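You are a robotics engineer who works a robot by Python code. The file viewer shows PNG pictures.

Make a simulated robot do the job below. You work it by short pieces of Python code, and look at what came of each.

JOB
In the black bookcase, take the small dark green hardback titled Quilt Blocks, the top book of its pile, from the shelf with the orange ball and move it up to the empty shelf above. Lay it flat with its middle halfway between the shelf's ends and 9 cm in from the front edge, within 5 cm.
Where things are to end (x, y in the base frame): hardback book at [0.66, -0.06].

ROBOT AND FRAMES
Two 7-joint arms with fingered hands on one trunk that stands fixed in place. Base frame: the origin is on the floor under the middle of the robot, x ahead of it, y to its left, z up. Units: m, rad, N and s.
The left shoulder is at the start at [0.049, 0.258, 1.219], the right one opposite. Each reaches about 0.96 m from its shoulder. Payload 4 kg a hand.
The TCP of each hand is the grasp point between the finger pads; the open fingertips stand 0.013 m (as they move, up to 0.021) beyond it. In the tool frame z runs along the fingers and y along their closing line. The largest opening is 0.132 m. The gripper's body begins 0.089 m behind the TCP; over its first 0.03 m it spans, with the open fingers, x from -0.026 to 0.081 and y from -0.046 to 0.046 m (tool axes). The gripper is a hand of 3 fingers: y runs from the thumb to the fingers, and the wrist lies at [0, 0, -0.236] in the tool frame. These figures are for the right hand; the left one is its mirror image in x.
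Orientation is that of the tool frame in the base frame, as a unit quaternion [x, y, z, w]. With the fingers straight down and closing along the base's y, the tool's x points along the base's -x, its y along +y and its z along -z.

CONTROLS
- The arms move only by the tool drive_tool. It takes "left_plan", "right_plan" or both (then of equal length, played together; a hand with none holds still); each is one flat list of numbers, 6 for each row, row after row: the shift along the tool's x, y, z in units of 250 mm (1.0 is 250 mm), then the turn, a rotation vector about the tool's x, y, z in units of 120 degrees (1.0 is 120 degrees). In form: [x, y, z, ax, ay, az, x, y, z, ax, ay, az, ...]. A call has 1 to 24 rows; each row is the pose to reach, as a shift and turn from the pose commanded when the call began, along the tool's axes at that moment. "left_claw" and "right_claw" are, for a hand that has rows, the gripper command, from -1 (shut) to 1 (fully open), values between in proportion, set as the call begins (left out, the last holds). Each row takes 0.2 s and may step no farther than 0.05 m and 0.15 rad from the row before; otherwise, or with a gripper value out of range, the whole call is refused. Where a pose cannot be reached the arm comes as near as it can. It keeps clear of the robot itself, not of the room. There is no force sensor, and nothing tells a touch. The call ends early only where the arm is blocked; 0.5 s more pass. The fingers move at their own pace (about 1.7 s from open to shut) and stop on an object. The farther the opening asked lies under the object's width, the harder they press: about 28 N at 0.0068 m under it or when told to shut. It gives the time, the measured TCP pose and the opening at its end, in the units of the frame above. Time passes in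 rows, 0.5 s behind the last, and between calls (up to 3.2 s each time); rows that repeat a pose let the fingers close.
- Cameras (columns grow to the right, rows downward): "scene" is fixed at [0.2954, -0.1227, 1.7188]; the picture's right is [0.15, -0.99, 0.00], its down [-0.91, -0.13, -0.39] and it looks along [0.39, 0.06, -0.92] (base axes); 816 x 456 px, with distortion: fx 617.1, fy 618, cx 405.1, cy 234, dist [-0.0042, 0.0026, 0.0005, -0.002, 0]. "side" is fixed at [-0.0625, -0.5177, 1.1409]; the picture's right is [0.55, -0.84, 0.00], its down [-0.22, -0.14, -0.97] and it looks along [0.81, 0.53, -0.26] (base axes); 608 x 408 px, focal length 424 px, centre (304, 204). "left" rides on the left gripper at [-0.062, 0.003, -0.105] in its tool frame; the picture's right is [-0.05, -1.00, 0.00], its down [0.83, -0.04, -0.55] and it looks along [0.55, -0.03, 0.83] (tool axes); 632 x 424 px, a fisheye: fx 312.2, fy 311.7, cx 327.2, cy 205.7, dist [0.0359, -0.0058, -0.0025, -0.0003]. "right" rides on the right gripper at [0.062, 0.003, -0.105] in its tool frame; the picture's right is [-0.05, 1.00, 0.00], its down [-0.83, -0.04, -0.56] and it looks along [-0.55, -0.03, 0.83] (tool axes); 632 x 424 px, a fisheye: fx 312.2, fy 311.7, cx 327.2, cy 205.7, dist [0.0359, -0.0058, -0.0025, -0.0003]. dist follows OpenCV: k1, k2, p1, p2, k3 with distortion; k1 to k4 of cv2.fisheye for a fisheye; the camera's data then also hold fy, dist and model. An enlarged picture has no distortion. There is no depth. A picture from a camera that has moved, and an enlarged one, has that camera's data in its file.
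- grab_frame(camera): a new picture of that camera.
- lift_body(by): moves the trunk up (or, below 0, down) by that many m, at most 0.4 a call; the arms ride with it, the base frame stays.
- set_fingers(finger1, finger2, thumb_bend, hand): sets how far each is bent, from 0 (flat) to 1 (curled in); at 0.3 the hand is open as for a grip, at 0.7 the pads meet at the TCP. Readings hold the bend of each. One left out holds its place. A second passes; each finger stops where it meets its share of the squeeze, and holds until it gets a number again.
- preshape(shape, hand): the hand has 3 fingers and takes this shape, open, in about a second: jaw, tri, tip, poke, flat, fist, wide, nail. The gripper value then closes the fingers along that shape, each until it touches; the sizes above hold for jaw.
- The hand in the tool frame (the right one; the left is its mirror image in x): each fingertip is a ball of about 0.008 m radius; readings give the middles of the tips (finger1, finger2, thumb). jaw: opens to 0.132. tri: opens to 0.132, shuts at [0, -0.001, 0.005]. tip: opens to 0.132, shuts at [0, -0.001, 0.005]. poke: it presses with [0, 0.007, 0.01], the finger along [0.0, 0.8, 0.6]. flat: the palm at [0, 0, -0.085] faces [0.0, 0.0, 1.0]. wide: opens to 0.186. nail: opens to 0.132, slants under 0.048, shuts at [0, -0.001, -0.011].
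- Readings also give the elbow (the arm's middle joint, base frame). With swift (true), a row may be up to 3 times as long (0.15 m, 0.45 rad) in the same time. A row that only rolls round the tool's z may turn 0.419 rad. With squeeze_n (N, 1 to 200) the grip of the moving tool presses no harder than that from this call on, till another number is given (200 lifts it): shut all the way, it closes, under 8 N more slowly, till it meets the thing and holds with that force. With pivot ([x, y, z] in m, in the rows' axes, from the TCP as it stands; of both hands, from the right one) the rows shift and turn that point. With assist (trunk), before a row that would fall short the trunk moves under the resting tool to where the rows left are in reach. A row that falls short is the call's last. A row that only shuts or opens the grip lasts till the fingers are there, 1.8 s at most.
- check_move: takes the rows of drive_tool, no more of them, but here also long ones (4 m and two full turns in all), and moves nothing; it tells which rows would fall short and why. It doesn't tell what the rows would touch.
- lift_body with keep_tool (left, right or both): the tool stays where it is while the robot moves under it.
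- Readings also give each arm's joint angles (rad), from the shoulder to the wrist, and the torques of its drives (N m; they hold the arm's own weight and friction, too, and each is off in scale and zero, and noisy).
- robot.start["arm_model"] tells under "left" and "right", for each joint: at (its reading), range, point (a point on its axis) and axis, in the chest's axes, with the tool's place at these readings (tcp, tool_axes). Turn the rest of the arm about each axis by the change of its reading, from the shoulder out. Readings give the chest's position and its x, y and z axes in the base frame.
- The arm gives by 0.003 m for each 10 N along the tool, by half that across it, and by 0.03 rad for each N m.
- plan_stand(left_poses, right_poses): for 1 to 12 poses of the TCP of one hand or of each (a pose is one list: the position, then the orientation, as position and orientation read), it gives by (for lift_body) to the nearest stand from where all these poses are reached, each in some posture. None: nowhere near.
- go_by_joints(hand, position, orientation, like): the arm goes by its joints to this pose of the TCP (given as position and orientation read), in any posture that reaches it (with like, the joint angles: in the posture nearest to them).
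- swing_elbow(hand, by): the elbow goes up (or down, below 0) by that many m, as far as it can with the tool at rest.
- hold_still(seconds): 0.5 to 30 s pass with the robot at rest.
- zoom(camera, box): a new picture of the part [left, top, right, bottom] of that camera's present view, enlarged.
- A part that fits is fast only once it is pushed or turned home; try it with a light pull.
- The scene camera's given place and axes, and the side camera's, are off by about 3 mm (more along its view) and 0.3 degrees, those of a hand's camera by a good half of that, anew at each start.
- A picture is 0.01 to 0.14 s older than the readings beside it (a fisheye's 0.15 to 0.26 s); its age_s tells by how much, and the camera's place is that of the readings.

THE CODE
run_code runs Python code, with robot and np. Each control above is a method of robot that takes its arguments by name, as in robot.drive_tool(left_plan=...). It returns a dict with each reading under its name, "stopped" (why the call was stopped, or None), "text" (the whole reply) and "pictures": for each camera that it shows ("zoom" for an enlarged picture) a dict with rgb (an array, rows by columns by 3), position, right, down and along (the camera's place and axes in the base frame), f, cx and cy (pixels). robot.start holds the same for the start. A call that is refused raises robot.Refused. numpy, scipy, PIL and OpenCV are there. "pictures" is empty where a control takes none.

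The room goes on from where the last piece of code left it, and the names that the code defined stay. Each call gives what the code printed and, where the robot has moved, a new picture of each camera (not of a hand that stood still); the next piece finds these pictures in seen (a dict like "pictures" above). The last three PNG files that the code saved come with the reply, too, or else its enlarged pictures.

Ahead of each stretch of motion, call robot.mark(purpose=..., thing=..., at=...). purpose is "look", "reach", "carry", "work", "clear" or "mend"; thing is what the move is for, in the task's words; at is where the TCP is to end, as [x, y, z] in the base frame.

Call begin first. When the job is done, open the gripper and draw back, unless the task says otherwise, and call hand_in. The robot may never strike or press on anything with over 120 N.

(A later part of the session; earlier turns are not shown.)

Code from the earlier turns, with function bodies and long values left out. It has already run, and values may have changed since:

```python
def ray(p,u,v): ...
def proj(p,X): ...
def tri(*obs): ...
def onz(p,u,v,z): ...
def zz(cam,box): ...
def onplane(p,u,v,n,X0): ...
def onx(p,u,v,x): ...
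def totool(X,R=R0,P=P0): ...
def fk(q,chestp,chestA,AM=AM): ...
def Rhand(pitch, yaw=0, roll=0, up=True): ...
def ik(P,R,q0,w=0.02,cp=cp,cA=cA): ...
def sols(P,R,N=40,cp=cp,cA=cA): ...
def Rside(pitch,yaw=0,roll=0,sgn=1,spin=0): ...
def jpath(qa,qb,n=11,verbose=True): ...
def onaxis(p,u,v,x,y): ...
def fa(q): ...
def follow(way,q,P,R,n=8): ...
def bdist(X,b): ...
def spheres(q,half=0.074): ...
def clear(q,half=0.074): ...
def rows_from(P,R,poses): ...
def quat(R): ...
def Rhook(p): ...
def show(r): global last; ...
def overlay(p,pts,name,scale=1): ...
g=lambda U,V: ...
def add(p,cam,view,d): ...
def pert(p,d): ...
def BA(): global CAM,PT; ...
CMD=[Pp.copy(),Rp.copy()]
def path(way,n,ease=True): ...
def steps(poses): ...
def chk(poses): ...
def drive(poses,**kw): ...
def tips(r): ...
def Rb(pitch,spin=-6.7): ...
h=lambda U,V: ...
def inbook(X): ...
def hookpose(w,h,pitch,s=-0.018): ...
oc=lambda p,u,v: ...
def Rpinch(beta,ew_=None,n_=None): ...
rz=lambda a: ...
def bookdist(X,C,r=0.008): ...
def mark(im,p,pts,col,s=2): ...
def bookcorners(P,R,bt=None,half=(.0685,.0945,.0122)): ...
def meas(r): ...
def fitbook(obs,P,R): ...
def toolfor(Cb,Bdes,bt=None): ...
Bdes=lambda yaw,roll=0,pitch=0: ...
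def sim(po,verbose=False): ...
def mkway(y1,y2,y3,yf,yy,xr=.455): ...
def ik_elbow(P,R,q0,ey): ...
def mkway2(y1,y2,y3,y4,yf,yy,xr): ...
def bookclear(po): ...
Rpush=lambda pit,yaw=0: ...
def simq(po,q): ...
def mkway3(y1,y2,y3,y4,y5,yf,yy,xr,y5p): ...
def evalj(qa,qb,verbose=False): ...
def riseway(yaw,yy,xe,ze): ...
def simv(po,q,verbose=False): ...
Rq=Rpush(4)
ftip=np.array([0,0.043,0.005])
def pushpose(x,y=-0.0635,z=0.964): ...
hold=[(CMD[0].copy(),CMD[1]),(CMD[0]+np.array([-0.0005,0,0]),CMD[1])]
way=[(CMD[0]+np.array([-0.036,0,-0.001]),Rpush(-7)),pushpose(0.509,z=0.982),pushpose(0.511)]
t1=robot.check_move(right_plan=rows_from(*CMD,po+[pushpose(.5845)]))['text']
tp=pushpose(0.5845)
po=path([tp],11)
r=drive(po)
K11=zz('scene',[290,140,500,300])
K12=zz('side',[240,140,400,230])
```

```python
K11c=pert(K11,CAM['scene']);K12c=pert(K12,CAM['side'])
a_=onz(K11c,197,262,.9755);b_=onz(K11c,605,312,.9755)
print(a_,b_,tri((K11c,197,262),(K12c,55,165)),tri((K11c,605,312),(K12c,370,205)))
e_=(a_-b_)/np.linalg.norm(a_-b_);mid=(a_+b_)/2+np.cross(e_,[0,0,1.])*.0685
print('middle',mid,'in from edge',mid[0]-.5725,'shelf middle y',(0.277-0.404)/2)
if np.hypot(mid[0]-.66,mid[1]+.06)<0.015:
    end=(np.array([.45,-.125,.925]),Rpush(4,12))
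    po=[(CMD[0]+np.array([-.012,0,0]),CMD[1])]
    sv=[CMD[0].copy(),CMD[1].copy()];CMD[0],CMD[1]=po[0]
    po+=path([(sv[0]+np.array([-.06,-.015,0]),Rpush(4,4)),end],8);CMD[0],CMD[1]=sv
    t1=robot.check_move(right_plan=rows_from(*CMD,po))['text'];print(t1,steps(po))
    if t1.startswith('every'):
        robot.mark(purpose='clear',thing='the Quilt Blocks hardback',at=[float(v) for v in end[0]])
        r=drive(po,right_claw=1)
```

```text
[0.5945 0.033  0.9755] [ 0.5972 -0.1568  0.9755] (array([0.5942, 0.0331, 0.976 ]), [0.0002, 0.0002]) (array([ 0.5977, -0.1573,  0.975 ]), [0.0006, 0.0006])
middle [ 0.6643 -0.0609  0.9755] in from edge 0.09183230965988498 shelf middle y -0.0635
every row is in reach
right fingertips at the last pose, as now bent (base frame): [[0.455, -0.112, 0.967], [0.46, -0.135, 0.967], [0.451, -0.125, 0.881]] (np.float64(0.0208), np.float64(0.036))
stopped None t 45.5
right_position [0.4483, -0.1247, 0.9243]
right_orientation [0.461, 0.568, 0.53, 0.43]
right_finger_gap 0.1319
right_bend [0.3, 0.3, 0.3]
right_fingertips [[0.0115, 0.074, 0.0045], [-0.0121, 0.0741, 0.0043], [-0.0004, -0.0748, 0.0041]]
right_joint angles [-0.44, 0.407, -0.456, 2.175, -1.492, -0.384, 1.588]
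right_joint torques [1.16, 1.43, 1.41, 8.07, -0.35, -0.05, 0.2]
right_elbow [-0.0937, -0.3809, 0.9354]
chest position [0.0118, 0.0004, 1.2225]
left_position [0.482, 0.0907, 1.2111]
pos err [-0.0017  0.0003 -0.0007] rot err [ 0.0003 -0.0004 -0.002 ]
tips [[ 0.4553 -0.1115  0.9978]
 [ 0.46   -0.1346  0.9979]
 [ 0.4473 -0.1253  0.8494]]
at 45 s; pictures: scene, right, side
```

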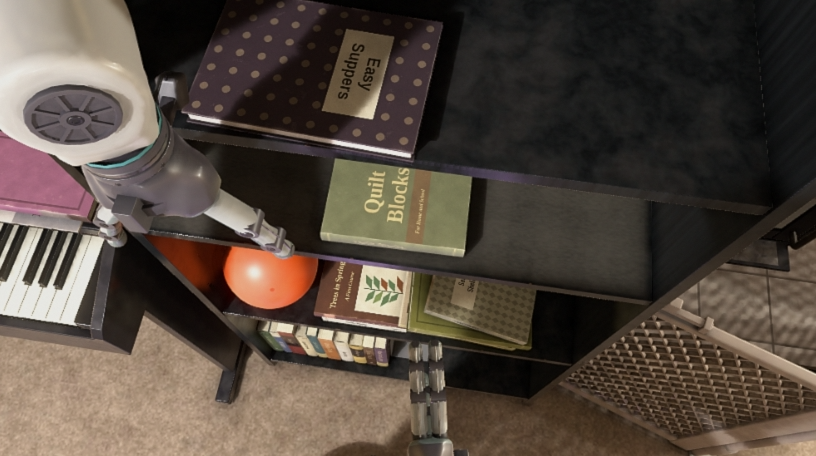

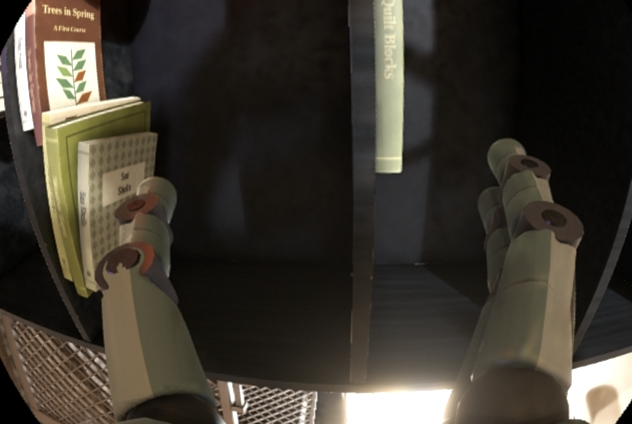

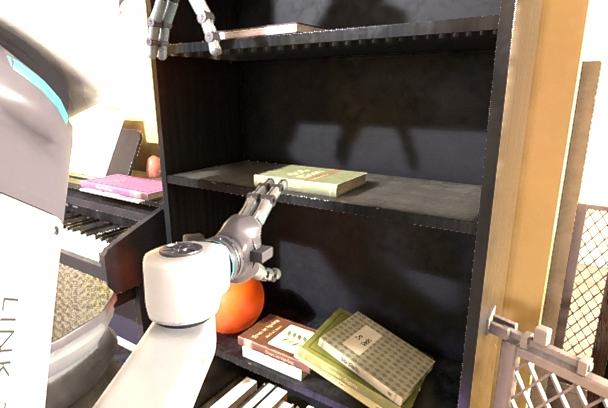

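```python
K13=zz('scene',[290,140,500,300]);K14=zz('scene',[390,250,560,370])
overlay(pert(K13,CAM['scene']),[a_,b_],'o11.png')
overlay(pert(K14,CAM['scene']),[PT[k] for k in ('SFL','SFR','WFL','WFR','Sdot','Udot')],'o12.png')
```

```text
at 45 s; pictures: o11.png, o12.png
```

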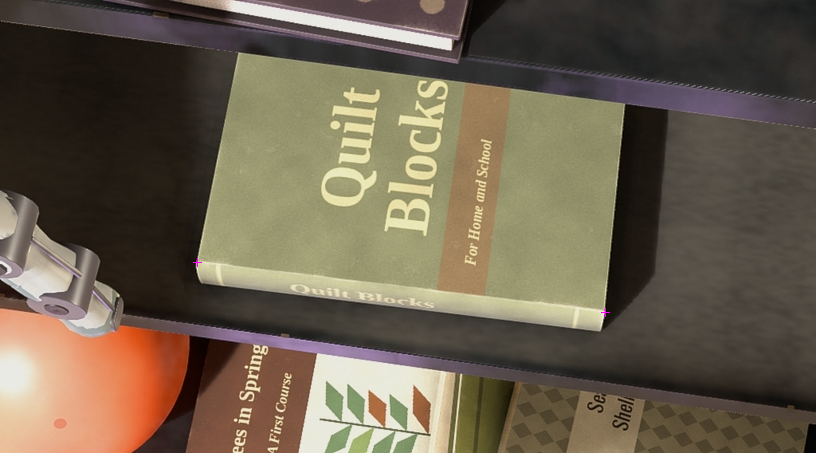

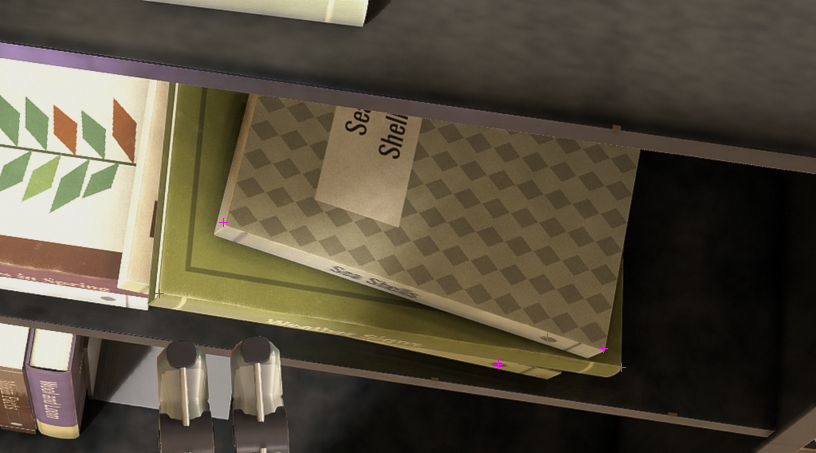

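Request:
hand_in()

```text
Handed in.
```

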